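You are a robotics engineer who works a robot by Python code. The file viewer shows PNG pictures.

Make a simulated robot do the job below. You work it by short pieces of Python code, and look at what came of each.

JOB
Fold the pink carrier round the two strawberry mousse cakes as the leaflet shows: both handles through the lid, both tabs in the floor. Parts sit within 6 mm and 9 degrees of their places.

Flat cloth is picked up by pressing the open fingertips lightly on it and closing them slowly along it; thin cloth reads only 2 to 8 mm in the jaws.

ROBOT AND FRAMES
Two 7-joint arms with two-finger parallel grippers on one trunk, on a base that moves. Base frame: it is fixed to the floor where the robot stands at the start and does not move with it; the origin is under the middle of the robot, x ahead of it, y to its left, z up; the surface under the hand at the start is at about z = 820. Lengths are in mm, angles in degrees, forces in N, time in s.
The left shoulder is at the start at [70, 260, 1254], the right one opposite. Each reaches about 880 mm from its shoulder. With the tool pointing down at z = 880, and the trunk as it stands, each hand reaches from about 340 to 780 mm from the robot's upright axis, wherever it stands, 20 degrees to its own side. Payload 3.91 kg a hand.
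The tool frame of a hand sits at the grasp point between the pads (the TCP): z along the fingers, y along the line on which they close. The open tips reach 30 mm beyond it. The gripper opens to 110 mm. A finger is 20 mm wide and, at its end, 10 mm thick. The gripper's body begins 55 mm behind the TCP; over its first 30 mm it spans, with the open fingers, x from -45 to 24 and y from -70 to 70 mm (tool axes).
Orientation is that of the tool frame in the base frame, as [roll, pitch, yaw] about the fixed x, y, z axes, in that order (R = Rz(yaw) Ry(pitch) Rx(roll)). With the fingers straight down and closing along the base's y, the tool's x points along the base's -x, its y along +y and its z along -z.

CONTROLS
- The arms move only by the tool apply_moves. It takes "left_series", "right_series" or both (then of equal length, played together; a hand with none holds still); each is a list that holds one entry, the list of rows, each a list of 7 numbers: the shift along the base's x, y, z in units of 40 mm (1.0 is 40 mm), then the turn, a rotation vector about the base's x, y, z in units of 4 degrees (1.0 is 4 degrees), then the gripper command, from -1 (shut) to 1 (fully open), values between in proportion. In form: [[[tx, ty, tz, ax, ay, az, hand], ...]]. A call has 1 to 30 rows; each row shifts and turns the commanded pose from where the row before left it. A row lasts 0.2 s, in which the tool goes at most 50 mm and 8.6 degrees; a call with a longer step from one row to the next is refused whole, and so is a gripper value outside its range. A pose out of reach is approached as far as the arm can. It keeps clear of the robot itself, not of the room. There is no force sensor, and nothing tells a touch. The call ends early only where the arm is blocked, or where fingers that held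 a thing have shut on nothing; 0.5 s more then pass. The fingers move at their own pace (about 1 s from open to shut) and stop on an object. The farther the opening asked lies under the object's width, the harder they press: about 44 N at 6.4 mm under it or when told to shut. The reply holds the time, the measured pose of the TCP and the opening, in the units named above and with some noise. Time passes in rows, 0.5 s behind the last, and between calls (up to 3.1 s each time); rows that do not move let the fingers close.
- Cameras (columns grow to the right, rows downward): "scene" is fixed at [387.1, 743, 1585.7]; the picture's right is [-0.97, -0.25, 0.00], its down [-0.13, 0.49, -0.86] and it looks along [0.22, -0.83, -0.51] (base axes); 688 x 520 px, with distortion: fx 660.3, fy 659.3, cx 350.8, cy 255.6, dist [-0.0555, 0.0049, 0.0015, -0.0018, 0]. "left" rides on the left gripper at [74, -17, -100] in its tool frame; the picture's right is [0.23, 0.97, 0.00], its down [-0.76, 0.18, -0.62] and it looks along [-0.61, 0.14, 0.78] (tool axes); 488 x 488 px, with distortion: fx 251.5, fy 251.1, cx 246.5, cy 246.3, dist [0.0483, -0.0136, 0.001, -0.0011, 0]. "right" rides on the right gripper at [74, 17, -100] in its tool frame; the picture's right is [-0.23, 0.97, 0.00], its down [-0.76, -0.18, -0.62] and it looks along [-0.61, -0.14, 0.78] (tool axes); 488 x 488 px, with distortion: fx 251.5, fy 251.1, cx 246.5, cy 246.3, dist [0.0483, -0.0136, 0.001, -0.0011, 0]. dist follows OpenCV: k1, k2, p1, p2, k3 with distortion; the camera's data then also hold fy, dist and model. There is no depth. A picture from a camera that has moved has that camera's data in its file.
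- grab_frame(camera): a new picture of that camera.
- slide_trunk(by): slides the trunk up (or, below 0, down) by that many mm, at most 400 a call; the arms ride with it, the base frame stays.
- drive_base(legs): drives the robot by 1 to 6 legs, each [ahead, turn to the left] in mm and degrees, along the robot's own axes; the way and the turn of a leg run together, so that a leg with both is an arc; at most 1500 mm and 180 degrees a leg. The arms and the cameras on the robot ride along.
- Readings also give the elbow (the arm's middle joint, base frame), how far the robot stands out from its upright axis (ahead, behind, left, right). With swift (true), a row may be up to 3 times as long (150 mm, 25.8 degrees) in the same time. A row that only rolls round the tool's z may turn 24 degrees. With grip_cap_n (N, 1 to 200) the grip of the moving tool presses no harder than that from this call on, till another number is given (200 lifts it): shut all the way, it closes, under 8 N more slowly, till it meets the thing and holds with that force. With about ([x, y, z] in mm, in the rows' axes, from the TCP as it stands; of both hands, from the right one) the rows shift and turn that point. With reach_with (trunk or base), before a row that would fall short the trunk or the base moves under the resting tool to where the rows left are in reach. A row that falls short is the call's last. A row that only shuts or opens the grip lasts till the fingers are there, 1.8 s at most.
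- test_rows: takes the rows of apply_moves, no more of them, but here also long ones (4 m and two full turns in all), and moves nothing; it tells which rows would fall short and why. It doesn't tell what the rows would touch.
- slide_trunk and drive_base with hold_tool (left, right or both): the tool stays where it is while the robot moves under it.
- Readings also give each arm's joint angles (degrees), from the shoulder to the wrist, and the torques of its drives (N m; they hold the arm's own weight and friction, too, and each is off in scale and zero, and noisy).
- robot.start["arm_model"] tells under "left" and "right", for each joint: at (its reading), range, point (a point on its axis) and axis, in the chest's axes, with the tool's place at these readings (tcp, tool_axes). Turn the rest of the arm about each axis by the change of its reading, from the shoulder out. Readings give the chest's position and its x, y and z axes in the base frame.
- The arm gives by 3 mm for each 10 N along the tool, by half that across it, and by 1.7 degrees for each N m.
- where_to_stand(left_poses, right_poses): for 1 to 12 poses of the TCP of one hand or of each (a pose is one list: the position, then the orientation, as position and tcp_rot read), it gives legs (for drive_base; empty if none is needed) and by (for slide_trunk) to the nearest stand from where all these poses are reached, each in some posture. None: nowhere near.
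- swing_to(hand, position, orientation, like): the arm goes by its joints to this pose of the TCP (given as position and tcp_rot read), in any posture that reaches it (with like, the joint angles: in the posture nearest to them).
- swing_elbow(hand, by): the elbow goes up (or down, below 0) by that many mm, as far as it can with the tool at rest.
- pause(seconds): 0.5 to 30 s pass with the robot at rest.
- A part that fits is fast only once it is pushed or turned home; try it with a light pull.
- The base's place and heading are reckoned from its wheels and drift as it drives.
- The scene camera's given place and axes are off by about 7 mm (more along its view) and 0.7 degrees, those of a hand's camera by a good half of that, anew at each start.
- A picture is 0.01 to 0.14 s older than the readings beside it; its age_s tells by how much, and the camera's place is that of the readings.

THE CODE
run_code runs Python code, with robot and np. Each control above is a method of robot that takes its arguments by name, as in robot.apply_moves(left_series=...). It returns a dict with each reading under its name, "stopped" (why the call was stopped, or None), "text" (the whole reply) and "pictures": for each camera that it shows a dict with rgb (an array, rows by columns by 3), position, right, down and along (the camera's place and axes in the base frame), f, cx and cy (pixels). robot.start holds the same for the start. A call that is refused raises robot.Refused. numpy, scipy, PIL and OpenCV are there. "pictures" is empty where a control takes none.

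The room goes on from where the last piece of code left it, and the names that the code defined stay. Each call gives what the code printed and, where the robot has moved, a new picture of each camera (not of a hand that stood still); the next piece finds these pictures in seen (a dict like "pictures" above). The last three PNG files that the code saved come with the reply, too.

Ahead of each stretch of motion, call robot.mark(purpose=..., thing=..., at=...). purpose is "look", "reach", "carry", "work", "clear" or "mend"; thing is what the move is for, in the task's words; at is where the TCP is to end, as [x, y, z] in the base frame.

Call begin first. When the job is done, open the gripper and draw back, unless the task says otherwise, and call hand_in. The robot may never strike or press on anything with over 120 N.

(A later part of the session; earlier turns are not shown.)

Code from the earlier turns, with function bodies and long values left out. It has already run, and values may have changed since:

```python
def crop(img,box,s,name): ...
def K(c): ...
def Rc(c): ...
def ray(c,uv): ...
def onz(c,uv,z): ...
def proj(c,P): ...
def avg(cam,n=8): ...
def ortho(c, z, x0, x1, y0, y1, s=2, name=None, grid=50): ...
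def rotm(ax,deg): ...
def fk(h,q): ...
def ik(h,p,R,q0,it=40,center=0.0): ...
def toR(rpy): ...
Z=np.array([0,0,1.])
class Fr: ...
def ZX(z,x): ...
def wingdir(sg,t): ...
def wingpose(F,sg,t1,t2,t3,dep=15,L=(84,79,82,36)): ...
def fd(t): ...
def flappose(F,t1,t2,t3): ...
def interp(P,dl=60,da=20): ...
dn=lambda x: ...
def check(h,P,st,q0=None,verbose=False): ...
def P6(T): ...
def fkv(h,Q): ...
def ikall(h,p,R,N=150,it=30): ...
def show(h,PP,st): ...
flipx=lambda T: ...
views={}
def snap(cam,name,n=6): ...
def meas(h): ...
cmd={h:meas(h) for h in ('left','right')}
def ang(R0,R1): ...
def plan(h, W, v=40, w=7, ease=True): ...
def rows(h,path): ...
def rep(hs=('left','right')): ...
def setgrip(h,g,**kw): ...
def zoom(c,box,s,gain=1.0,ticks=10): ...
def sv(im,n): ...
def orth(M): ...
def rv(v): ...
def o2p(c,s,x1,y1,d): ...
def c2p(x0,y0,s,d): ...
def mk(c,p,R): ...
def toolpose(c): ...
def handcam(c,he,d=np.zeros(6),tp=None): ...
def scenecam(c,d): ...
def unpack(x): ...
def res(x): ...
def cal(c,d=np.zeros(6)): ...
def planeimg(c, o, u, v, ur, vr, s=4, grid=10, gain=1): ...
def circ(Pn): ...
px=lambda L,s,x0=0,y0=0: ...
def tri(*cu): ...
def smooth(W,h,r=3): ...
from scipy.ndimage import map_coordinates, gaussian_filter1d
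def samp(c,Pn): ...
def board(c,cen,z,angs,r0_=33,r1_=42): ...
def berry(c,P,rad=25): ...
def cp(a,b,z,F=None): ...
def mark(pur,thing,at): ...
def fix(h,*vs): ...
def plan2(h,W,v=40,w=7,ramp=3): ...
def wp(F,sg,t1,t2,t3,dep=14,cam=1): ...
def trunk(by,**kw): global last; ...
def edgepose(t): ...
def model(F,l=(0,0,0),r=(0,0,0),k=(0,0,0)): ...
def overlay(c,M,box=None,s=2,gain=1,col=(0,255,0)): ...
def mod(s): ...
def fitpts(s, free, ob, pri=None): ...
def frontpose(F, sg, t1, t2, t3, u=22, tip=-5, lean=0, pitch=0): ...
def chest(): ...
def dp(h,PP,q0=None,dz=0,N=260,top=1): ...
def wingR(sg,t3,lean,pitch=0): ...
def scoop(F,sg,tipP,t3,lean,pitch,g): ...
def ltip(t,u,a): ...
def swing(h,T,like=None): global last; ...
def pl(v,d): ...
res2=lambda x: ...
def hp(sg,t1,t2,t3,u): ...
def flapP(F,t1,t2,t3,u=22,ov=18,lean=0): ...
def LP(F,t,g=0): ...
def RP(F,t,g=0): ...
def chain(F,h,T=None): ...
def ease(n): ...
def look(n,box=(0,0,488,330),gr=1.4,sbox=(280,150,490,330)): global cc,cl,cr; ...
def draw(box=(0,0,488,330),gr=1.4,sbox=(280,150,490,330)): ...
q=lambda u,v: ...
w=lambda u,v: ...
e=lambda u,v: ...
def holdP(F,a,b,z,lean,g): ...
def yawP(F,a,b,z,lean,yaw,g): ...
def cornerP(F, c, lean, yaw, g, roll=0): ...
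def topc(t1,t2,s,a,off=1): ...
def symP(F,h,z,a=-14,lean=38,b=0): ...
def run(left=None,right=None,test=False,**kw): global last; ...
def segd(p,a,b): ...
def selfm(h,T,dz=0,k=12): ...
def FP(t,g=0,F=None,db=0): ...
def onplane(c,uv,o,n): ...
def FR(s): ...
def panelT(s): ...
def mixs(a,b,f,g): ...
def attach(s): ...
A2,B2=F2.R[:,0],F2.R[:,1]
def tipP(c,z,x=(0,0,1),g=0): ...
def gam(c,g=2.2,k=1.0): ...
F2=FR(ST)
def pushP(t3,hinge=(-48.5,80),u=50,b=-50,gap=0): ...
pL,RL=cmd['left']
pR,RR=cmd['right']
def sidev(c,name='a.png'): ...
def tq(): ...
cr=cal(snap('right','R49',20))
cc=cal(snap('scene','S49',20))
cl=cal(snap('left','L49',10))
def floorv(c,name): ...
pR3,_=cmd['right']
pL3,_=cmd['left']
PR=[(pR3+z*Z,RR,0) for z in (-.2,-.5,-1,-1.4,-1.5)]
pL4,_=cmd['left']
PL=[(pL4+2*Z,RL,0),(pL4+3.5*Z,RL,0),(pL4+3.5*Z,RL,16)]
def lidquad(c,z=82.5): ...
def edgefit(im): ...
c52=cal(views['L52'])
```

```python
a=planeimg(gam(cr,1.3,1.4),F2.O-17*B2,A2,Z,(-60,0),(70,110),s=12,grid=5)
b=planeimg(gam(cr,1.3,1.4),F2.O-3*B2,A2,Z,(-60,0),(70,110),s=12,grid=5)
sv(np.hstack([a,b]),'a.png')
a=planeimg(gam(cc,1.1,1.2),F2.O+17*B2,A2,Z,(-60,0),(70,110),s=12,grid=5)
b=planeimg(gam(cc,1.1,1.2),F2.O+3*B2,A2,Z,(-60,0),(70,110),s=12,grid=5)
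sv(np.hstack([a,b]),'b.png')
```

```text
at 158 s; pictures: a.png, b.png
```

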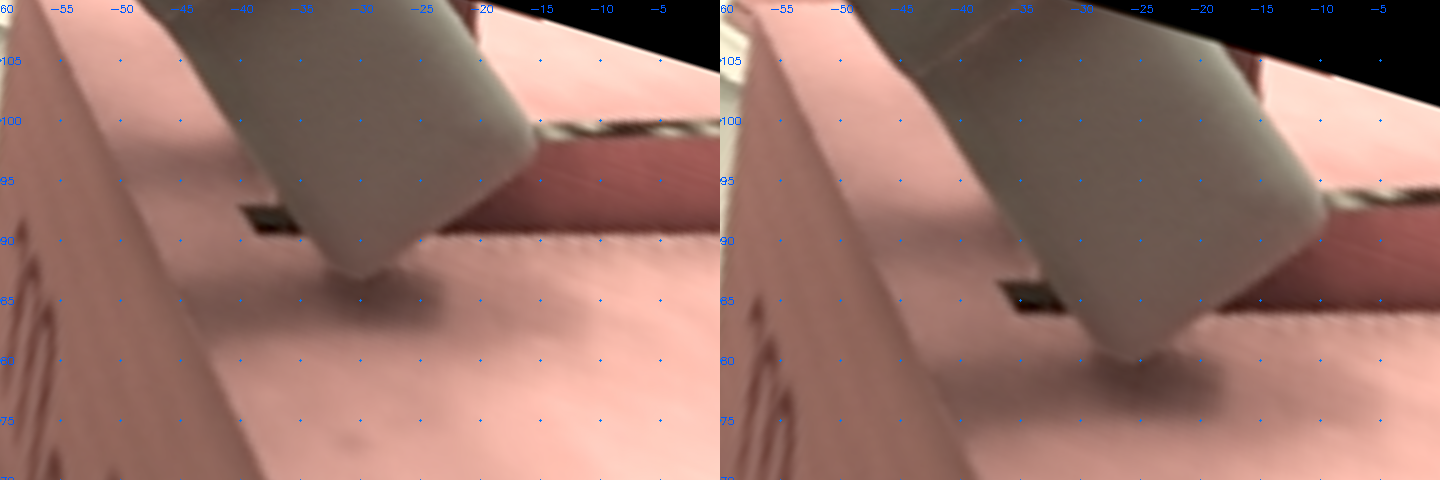

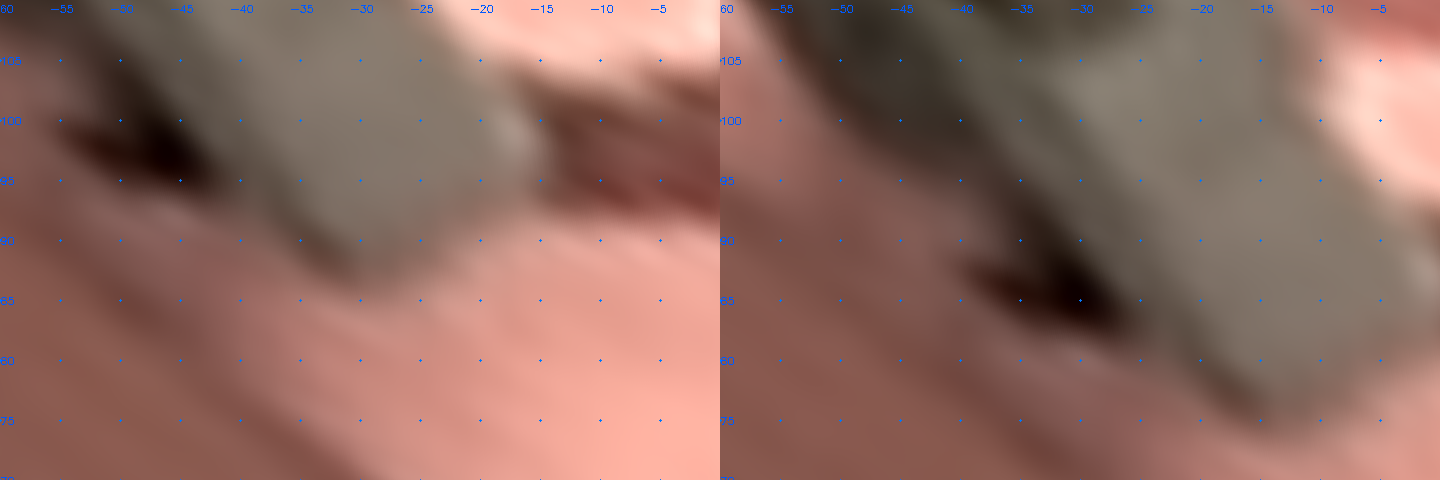

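```python
pL5,RL=cmd['left']; tipL=pL5+RL@[-10,0,30]
RL2=rotm(Z,2)@RL; tip2=tipL+3*A2+0.3*B2-2*Z; pL6=tip2-RL2@[-10,0,30]
PL=[((pL5+pL6)/2,rotm(Z,1)@RL,16),(pL6,RL2,16),(pL6,RL2,0)]
mark('mend','pink carrier: steady it by the handles',pL6)
run(left=PL,grip_cap_n=5)
pR5,_=cmd['right']
PR=[(pR5+a*A2+z*Z,RR,0) for a,z in ((1.2,.5),(3,.8),(4.5,.8),(5.3,.8))]
mark('work','pink carrier: push the front in till the tabs stand over the slots',PR[-1][0])
run(right=PR); tq()
look(53); sidev(cr); floorv(cr,'b.png')
sv(zoom(gam(cr,1.3,1.6),(190,0,390,290),4,1,0),'c.png')
```

```text
left t 160.0 p [ 603.2 -458.5  934. ] err [-1.9 -1.1  0.7] [-0.3 -0.  -0.1] gap 3.6 q [ 102.   10. -103.  118.  -68.  -29.  -11.] elb [ 579. -165. 1225.] chest 1152.6
right t 161.1 p [ 538.9 -500.3  860.5] err [0.5 0.8 0.1] [0.1 0.1 0.1] gap 0.1 q [  57.   38. -107.  130.   29.  -46. -132.] elb [ 348. -904.  975.] chest 1152.6
left [22.28, 1.46, 6.78, -1.3, 0.21, -0.55, -0.28] box [-35.6  -1.8 113.3] cmd [-35.2   0.3 112.6]
right [14.28, 5.54, 5.49, 4.52, 1.28, 0.57, 0.2] box [-60.9 -74.3  39.8] cmd [-60.9 -75.2  39.7]
at 161 s; pictures: scene, right, left, a.png, b.png, c.png
```

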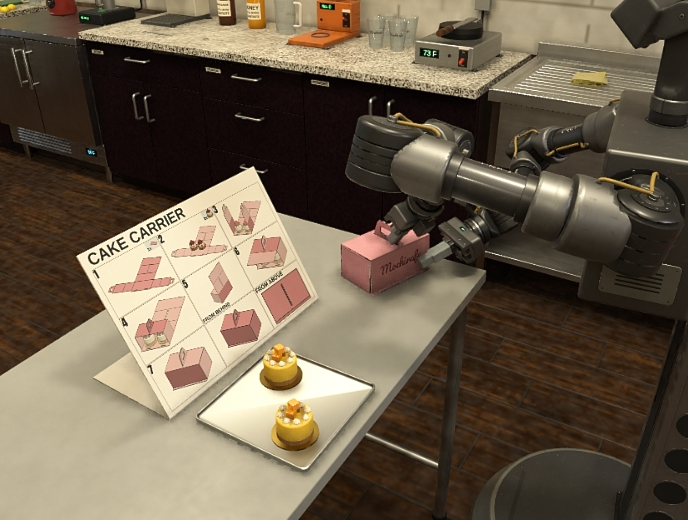

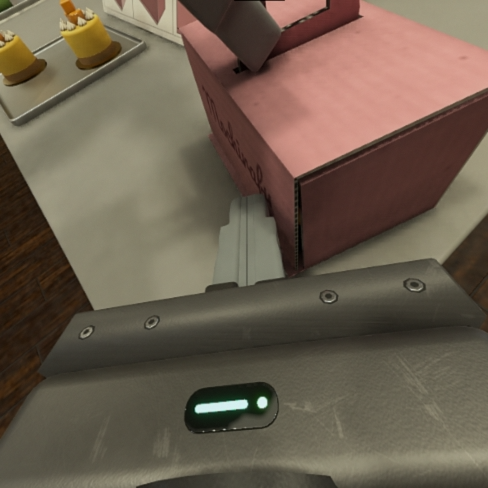

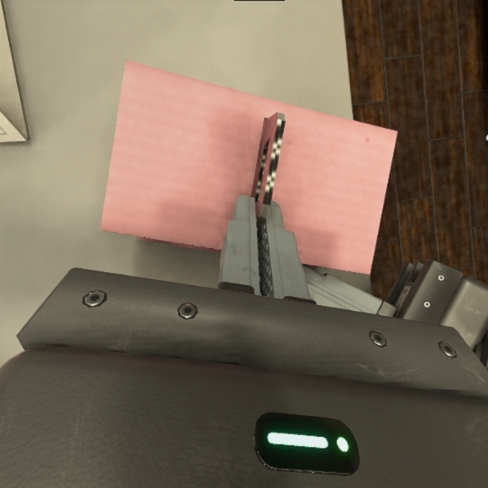

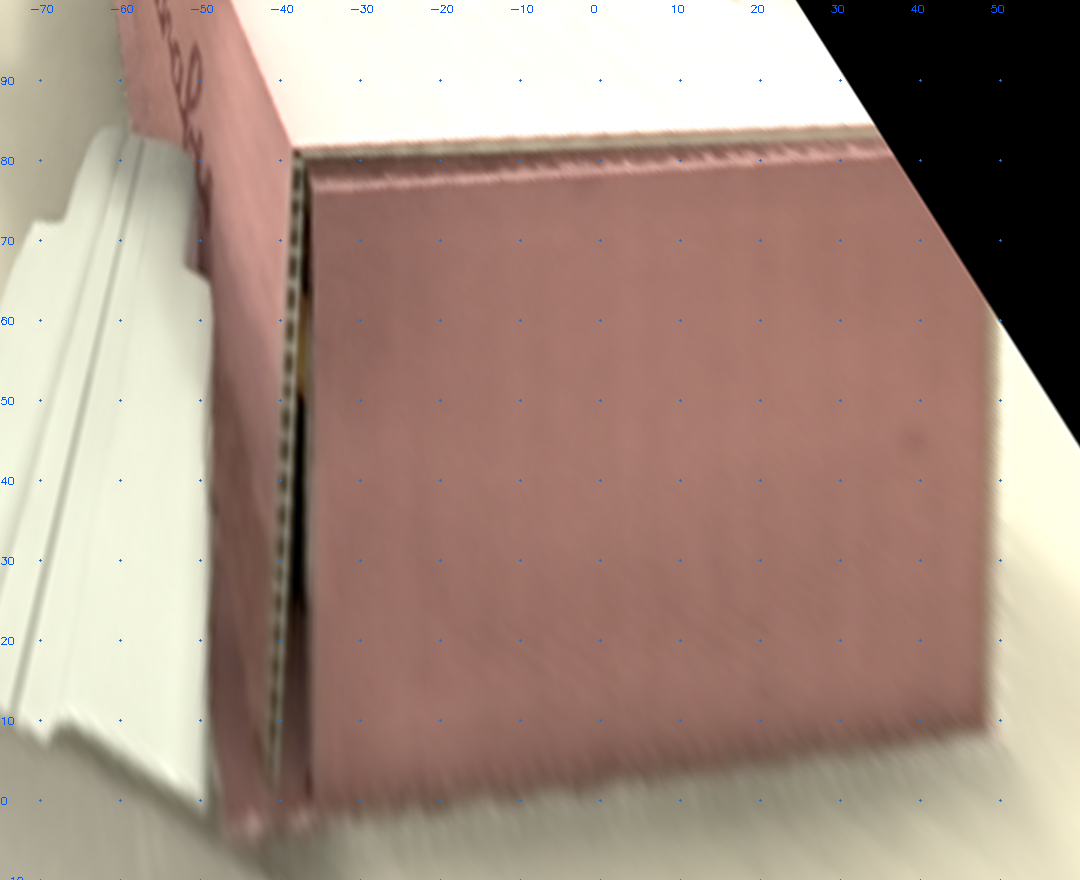

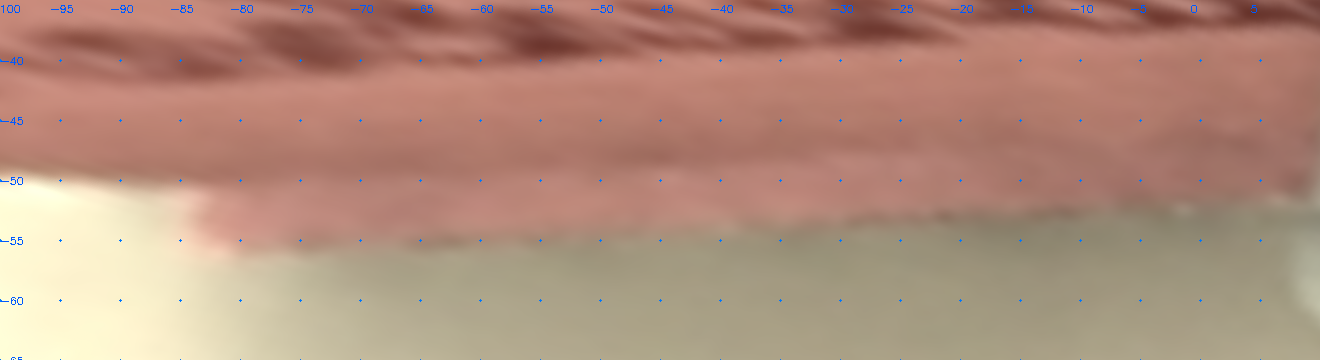

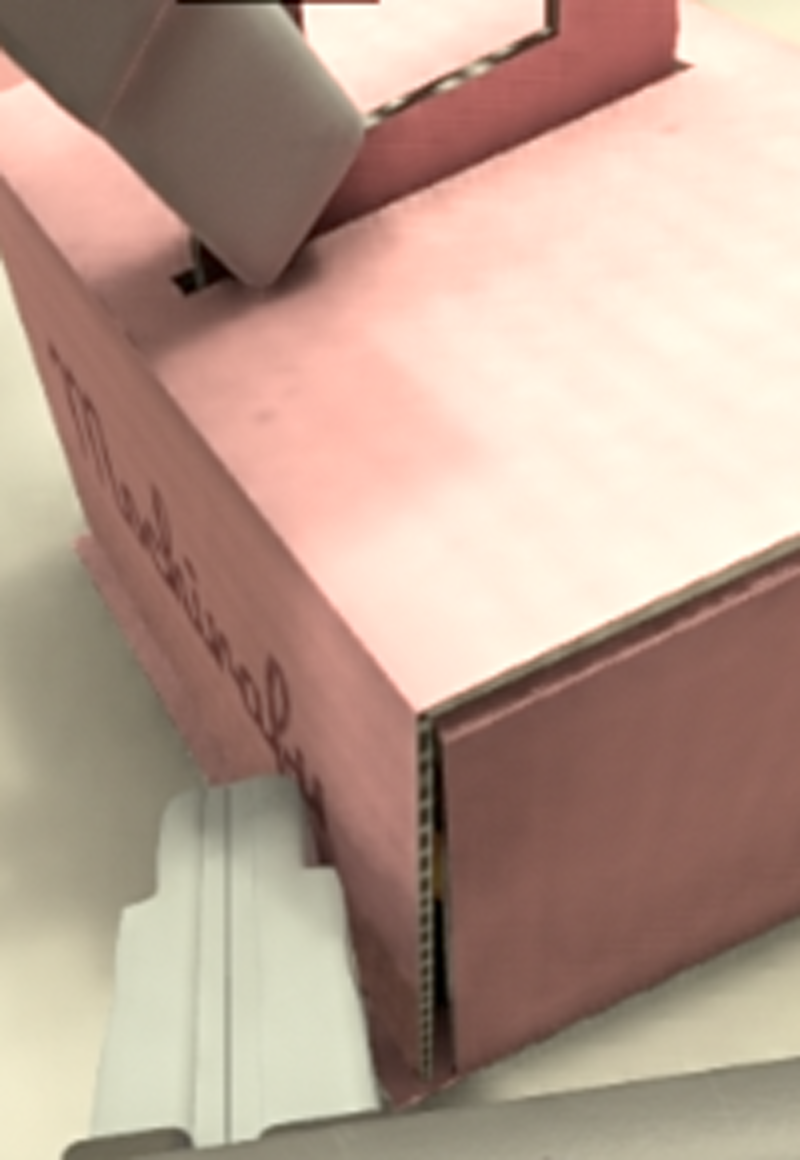

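```python
pL7,RL=cmd['left']; pR6,_=cmd['right']
PR=[(pR6+a*A2,RR,0) for a in (.7,1.4,1.9,2.3,2.6,2.8)]
PL=[(pL7+z*Z,RL,0) for z in (-.4,-.9,-1.5,-2.1,-2.6,-3)]
mark('work','pink carrier: press both tabs into the floor',PL[-1][0])
run(left=PL,right=PR); tq()
look(54); sidev(cr); floorv(cr,'b.png')
sv(zoom(gam(cr,1.3,1.6),(190,0,390,290),4,1,0),'c.png')
```

```text
left t 162.5 p [ 603.6 -458.5  934. ] err [-1.5 -1.1  3.7] [-0.6 -0.2  0.2] gap 3.6 q [ 102.   10. -103.  118.  -68.  -30.  -11.] elb [ 580. -167. 1222.] chest 1152.6
right t 162.5 p [ 539.8 -503.   861.7] err [-0.8 -0.2  1.3] [0.1 0.1 0.2] gap 0.1 q [  58.   39. -107.  129.   28.  -46. -130.] elb [ 347. -904.  976.] chest 1152.6
left [18.36, 0.91, 4.93, -0.67, 0.24, 0.18, -0.3] box [-35.7  -1.5 113.3] cmd [-35.2   0.3 109.6]
right [15.01, 5.28, 7.0, 4.38, 1.8, 0.51, 0.17] box [-58.6 -75.8  41. ] cmd [-58.1 -75.2  39.7]
at 163 s; pictures: scene, a.png, b.png, c.png
```

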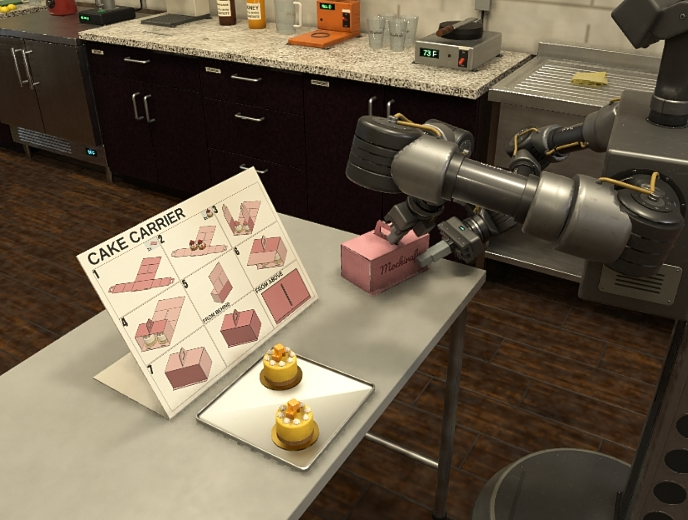

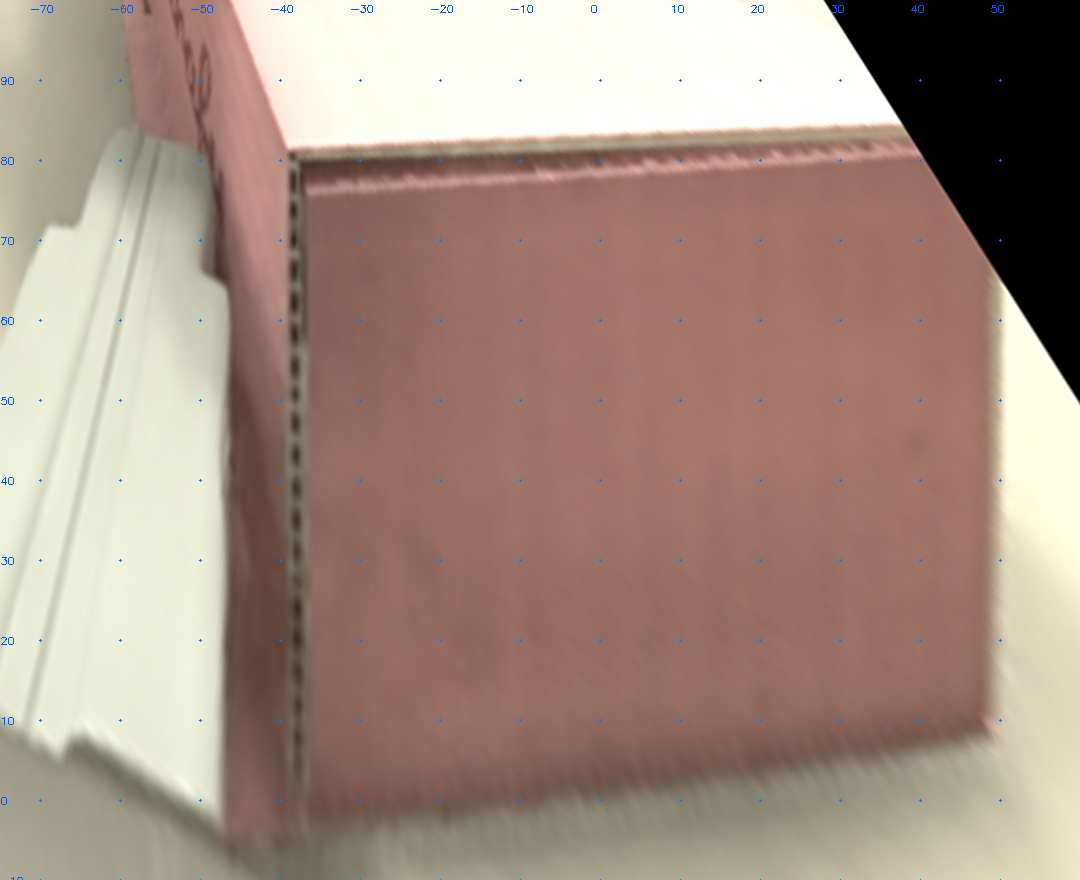

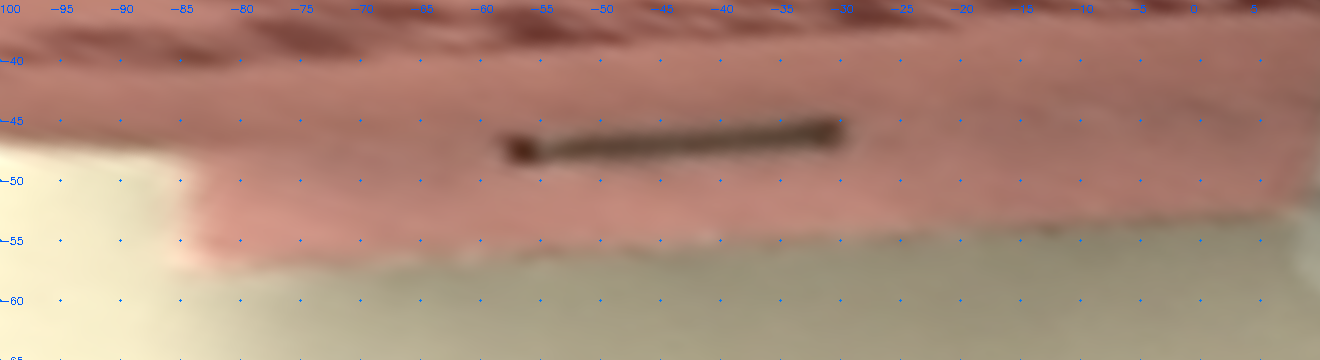

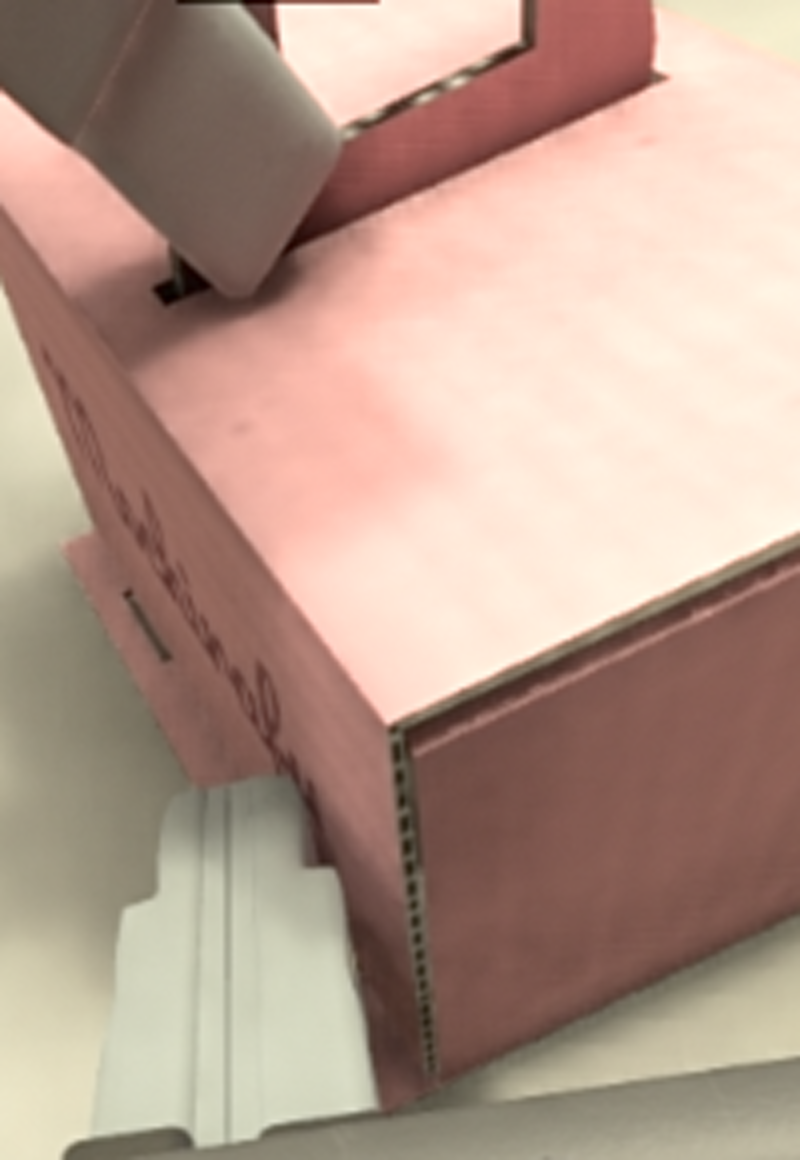

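```python
pR7,_=cmd['right']
PR=[(pR7+a*A2,RR,0) for a in (-.6,-1.2,-1.5)]
mark('work','pink carrier: bring both tabs over the slots',PR[-1][0])
run(right=PR); tq()
look(55); sidev(cr); floorv(cr,'b.png')
```

```text
right t 163.3 p [ 539.5 -502.4  860.9] err [ 0.1 -0.5  0.5] [0.1 0.  0.2] gap 0.1 q [  57.   38. -107.  130.   29.  -46. -131.] elb [ 350. -904.  977.] chest 1151.5
left [18.59, 1.08, 4.98, -0.72, 0.26, 0.48, -0.29] box [-35.8  -1.6 113.2] cmd [-35.2   0.3 109.6]
right [13.92, 3.62, 6.75, 5.46, 1.49, 0.65, 0.07] box [-59.2 -75.6  40.2] cmd [-59.6 -75.2  39.7]
at 163 s; pictures: scene, o2.png, a.png, b.png
```

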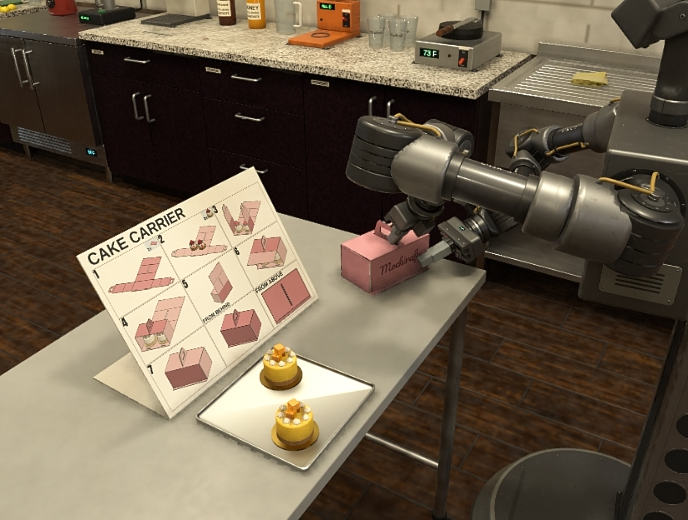

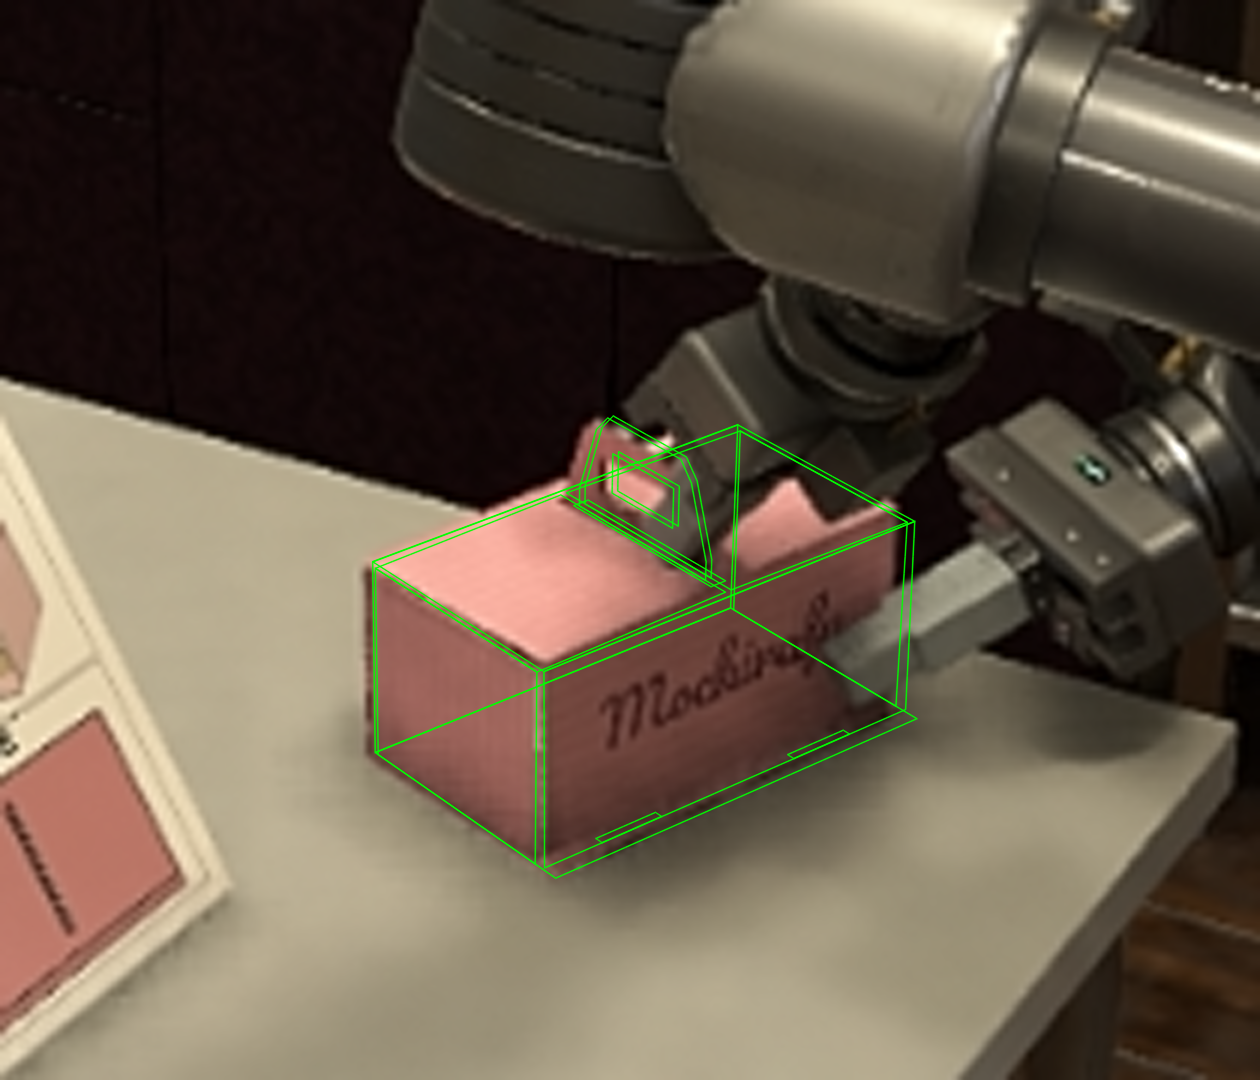

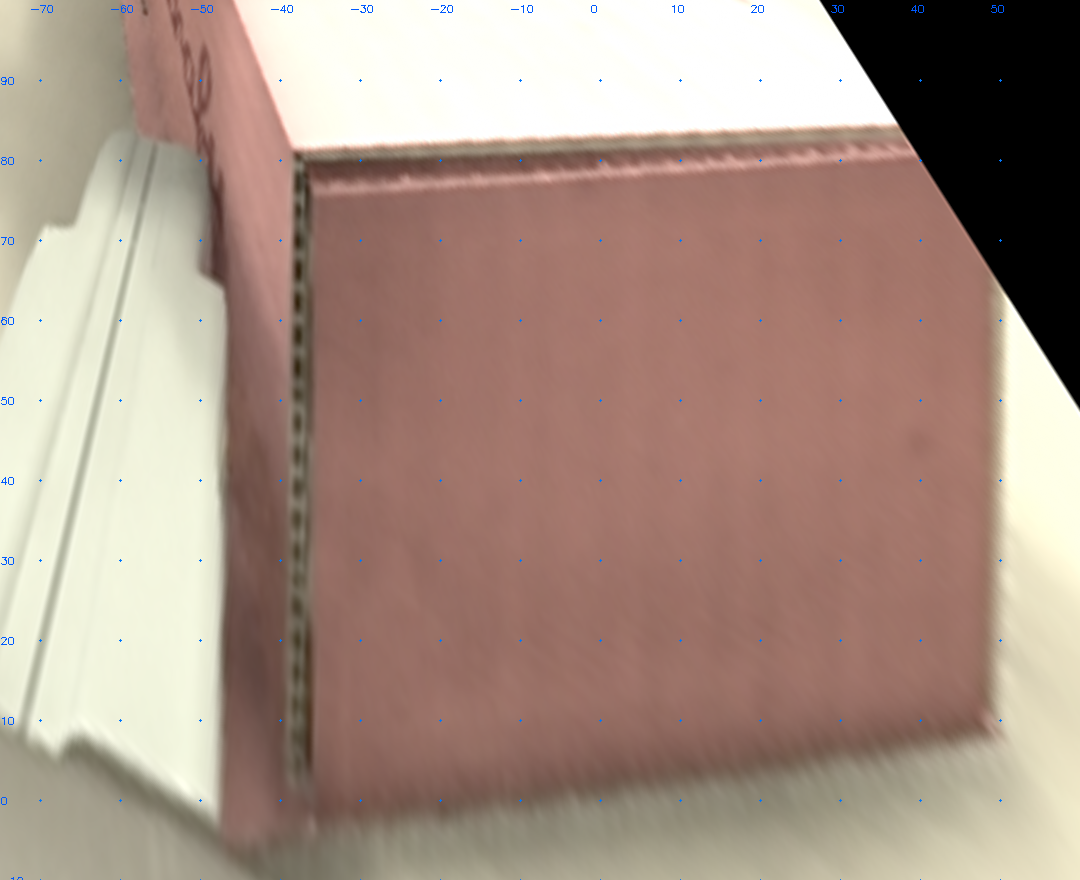

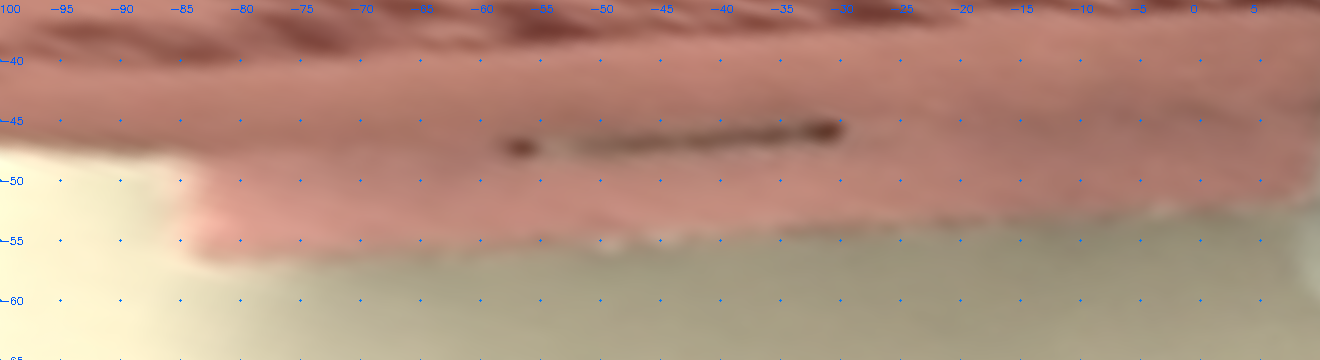

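```python
pR7,_=cmd['right']; pL7,RL=cmd['left']
run(right=[(pR7-.5*A2,RR,0)])
PL=[(pL7+z*Z,RL,0) for z in (0,-.3,-.7,-1.1,-1.5)]
mark('work','pink carrier: press both tabs into the floor',PL[-1][0])
run(left=PL,grip_cap_n=1); tq()
look(56); sidev(cr); floorv(cr,'b.png'); sv(zoom(gam(cr,1.3,1.6),(190,0,390,290),4,1,0),'c.png')
```

```text
right t 163.7 p [ 537.9 -500.2  861.4] err [-1.1  1.3  1. ] [0.1 0.  0.2] gap 0.1 q [  57.   38. -107.  130.   29.  -46. -132.] elb [ 350. -904.  974.] chest 1151.5
left t 164.9 p [ 604.6 -457.3  932.6] err [-0.5  0.1  3.8] [-0.5 -0.3  0.1] gap 4.1 q [ 102.   10. -103.  118.  -68.  -30.  -11.] elb [ 580. -166. 1224.] chest 1151.5
left [17.42, 1.77, 4.24, -0.49, -0.04, 0.73, -0.27] box [-35.6   0.1 111.9] cmd [-35.2   0.3 108.1]
right [15.06, 4.99, 6.6, 5.74, 1.48, 0.82, 0.11] box [-61.8 -74.7  40.5] cmd [-60.1 -75.2  39.7]
at 165 s; pictures: scene, a.png, b.png, c.png
```

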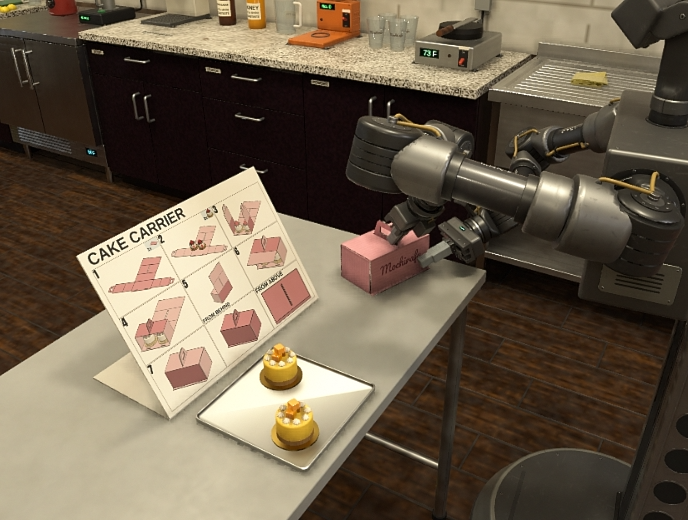

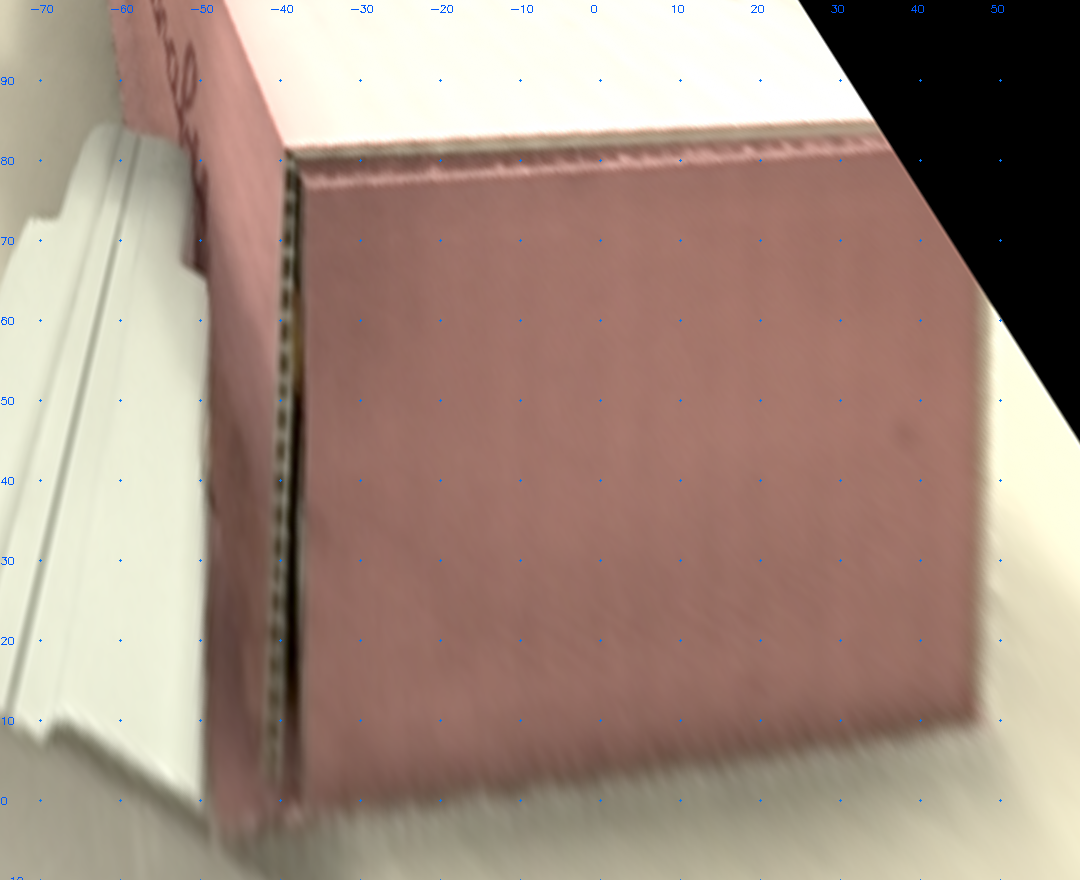

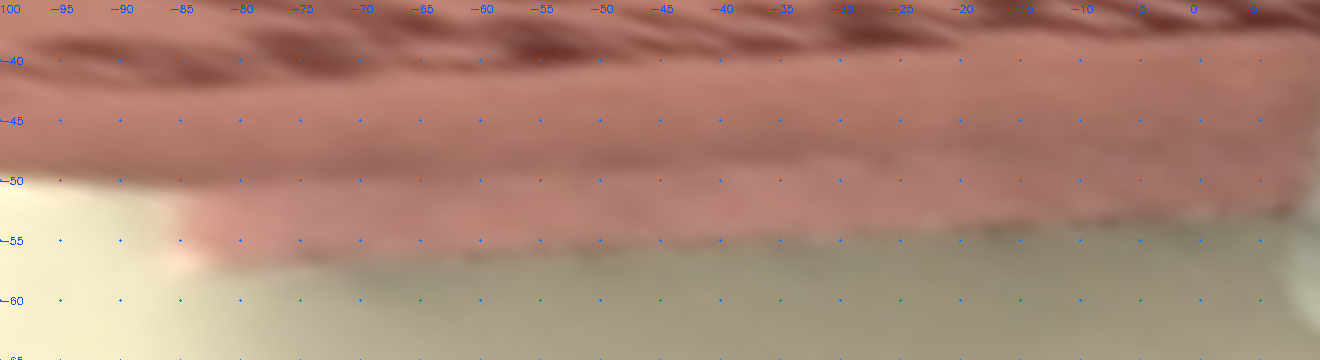

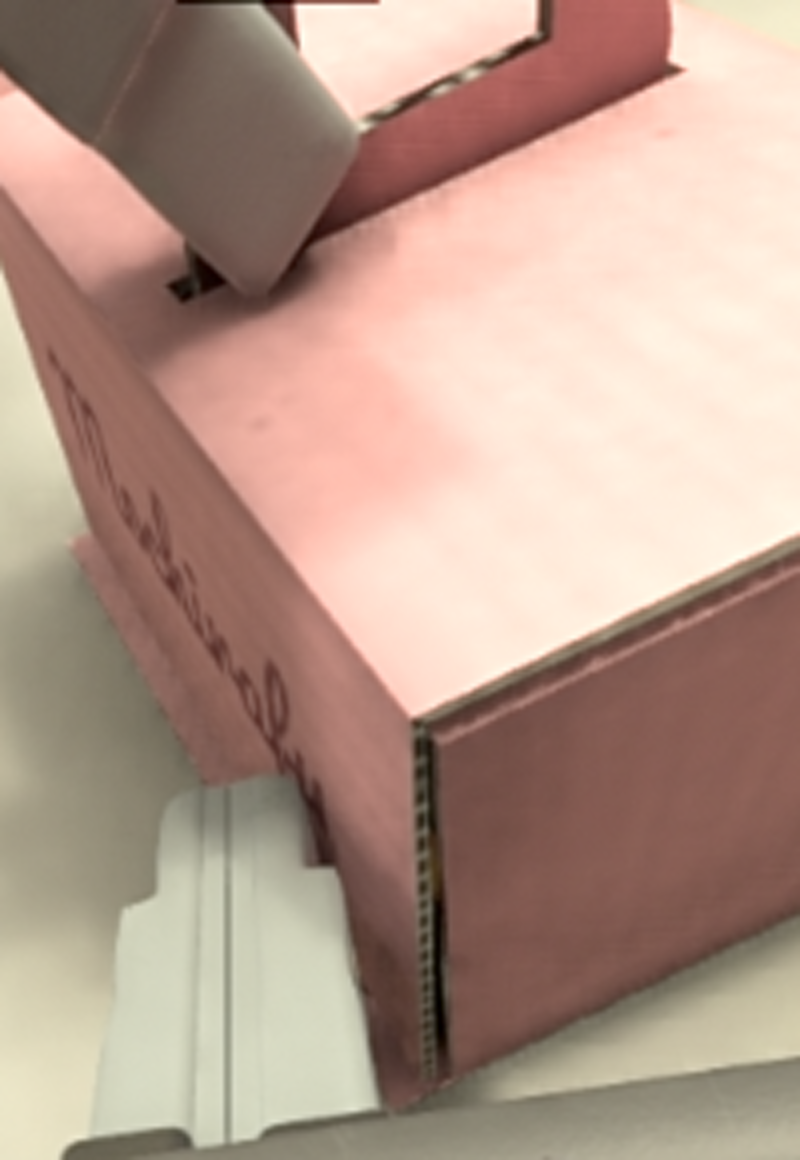

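```python
pR7,_=cmd['right']
PR=[(pR7+a*A2,RR,0) for a in (.5,1,1.4,1.8,2.2,2.6)]
mark('work','pink carrier: slide both tabs into the slots',PR[-1][0])
run(right=PR); tq()
look(57); sidev(cr); floorv(cr,'b.png'); sv(zoom(gam(cr,1.3,1.6),(190,0,390,290),4,1,0),'c.png')
```

```text
right t 166.4 p [ 540.2 -502.   862.2] err [-0.9  1.1  1.8] [0.  0.2 0.1] gap 0.1 q [  58.   38. -107.  129.   28.  -46. -130.] elb [ 350. -906.  978.] chest 1151.5
left [18.06, 1.26, 4.14, 0.36, -0.19, 0.82, -0.28] box [-35.2   0.4 111.8] cmd [-35.2   0.3 108.1]
right [16.01, 6.61, 7.16, 3.78, 2.07, 0.31, 0.17] box [-58.9 -74.8  41.5] cmd [-57.5 -75.2  39.7]
at 166 s; pictures: scene, a.png, b.png, c.png
```

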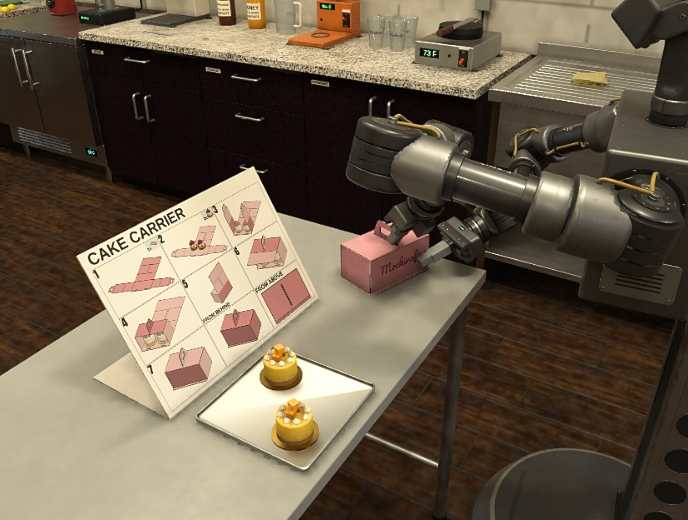

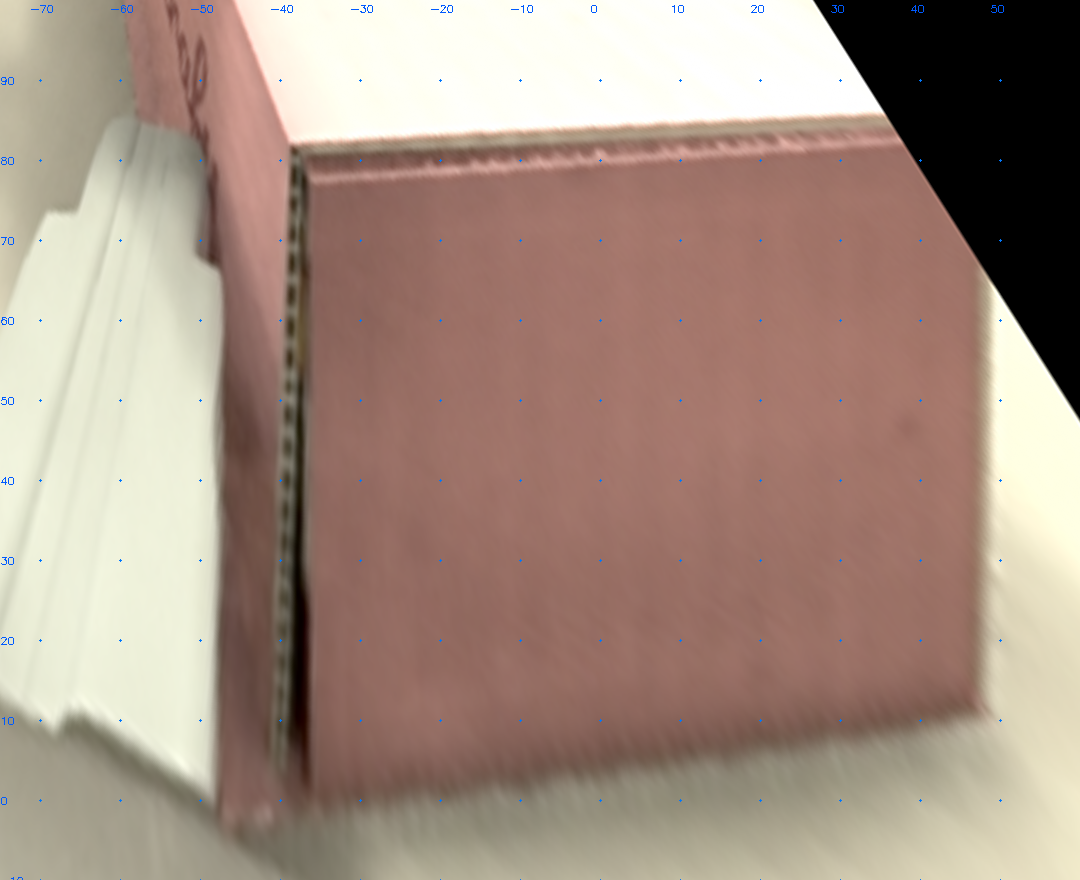

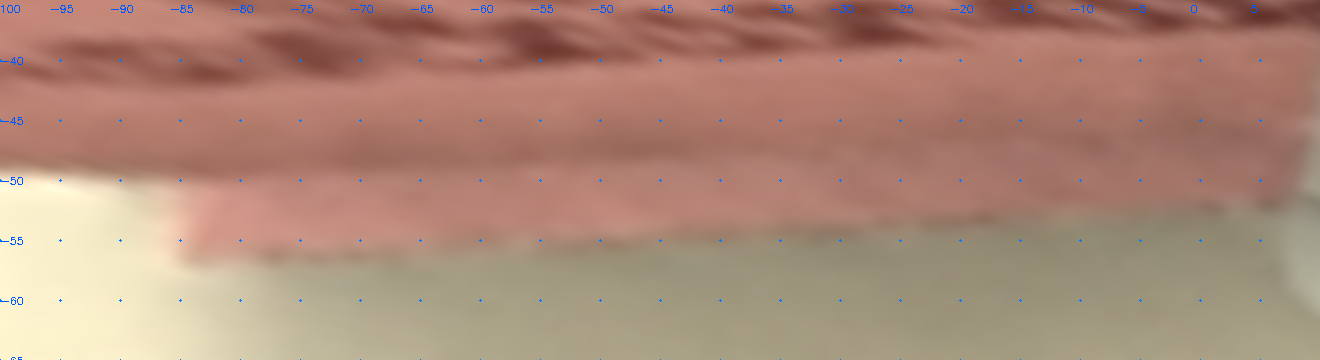

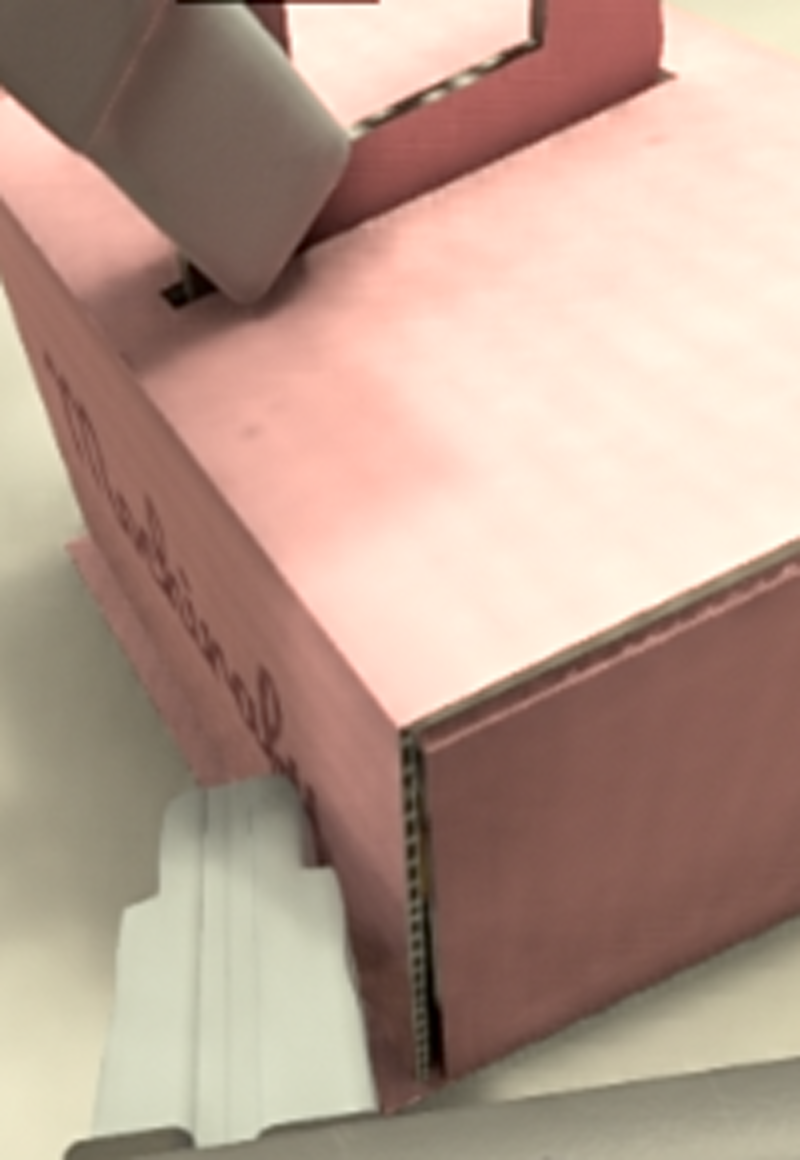

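```python
pR7,_=cmd['right']; pL7,RL=cmd['left']
PR=[(pR7+a*A2,RR,0) for a in (.2,.4,.6,.8,1.0,1.1)]
PL=[(pL7+z*Z,RL,0) for z in (.3,.6,.9,1.1,1.3,1.4)]
mark('work','pink carrier: slide both tabs into the slots',PR[-1][0])
run(left=PL,right=PR); tq()
look(58); sidev(cr); floorv(cr,'b.png'); sv(zoom(gam(cr,1.3,1.6),(190,0,390,290),4,1,0),'c.png')
```

```text
left t 167.6 p [ 605.  -457.3  932.5] err [-0.1  0.1  2.3] [-0.5 -0.3  0.2] gap 4.0 q [ 102.   10. -103.  118.  -68.  -30.  -11.] elb [ 580. -166. 1224.] chest 1151.5
right t 167.6 p [ 541.2 -503.7  862.4] err [-0.7  0.1  2. ] [0.  0.2 0.1] gap 0.1 q [  58.   39. -107.  129.   28.  -46. -130.] elb [ 352. -906.  979.] chest 1151.5
left [18.04, 0.67, 4.7, 0.34, 0.1, 0.92, -0.26] box [-35.3   0.3 111.8] cmd [-35.2   0.3 109.5]
right [15.72, 5.7, 7.35, 4.4, 1.97, 0.39, 0.08] box [-57.  -75.5  41.7] cmd [-56.4 -75.2  39.7]
at 168 s; pictures: scene, a.png, b.png, c.png
```

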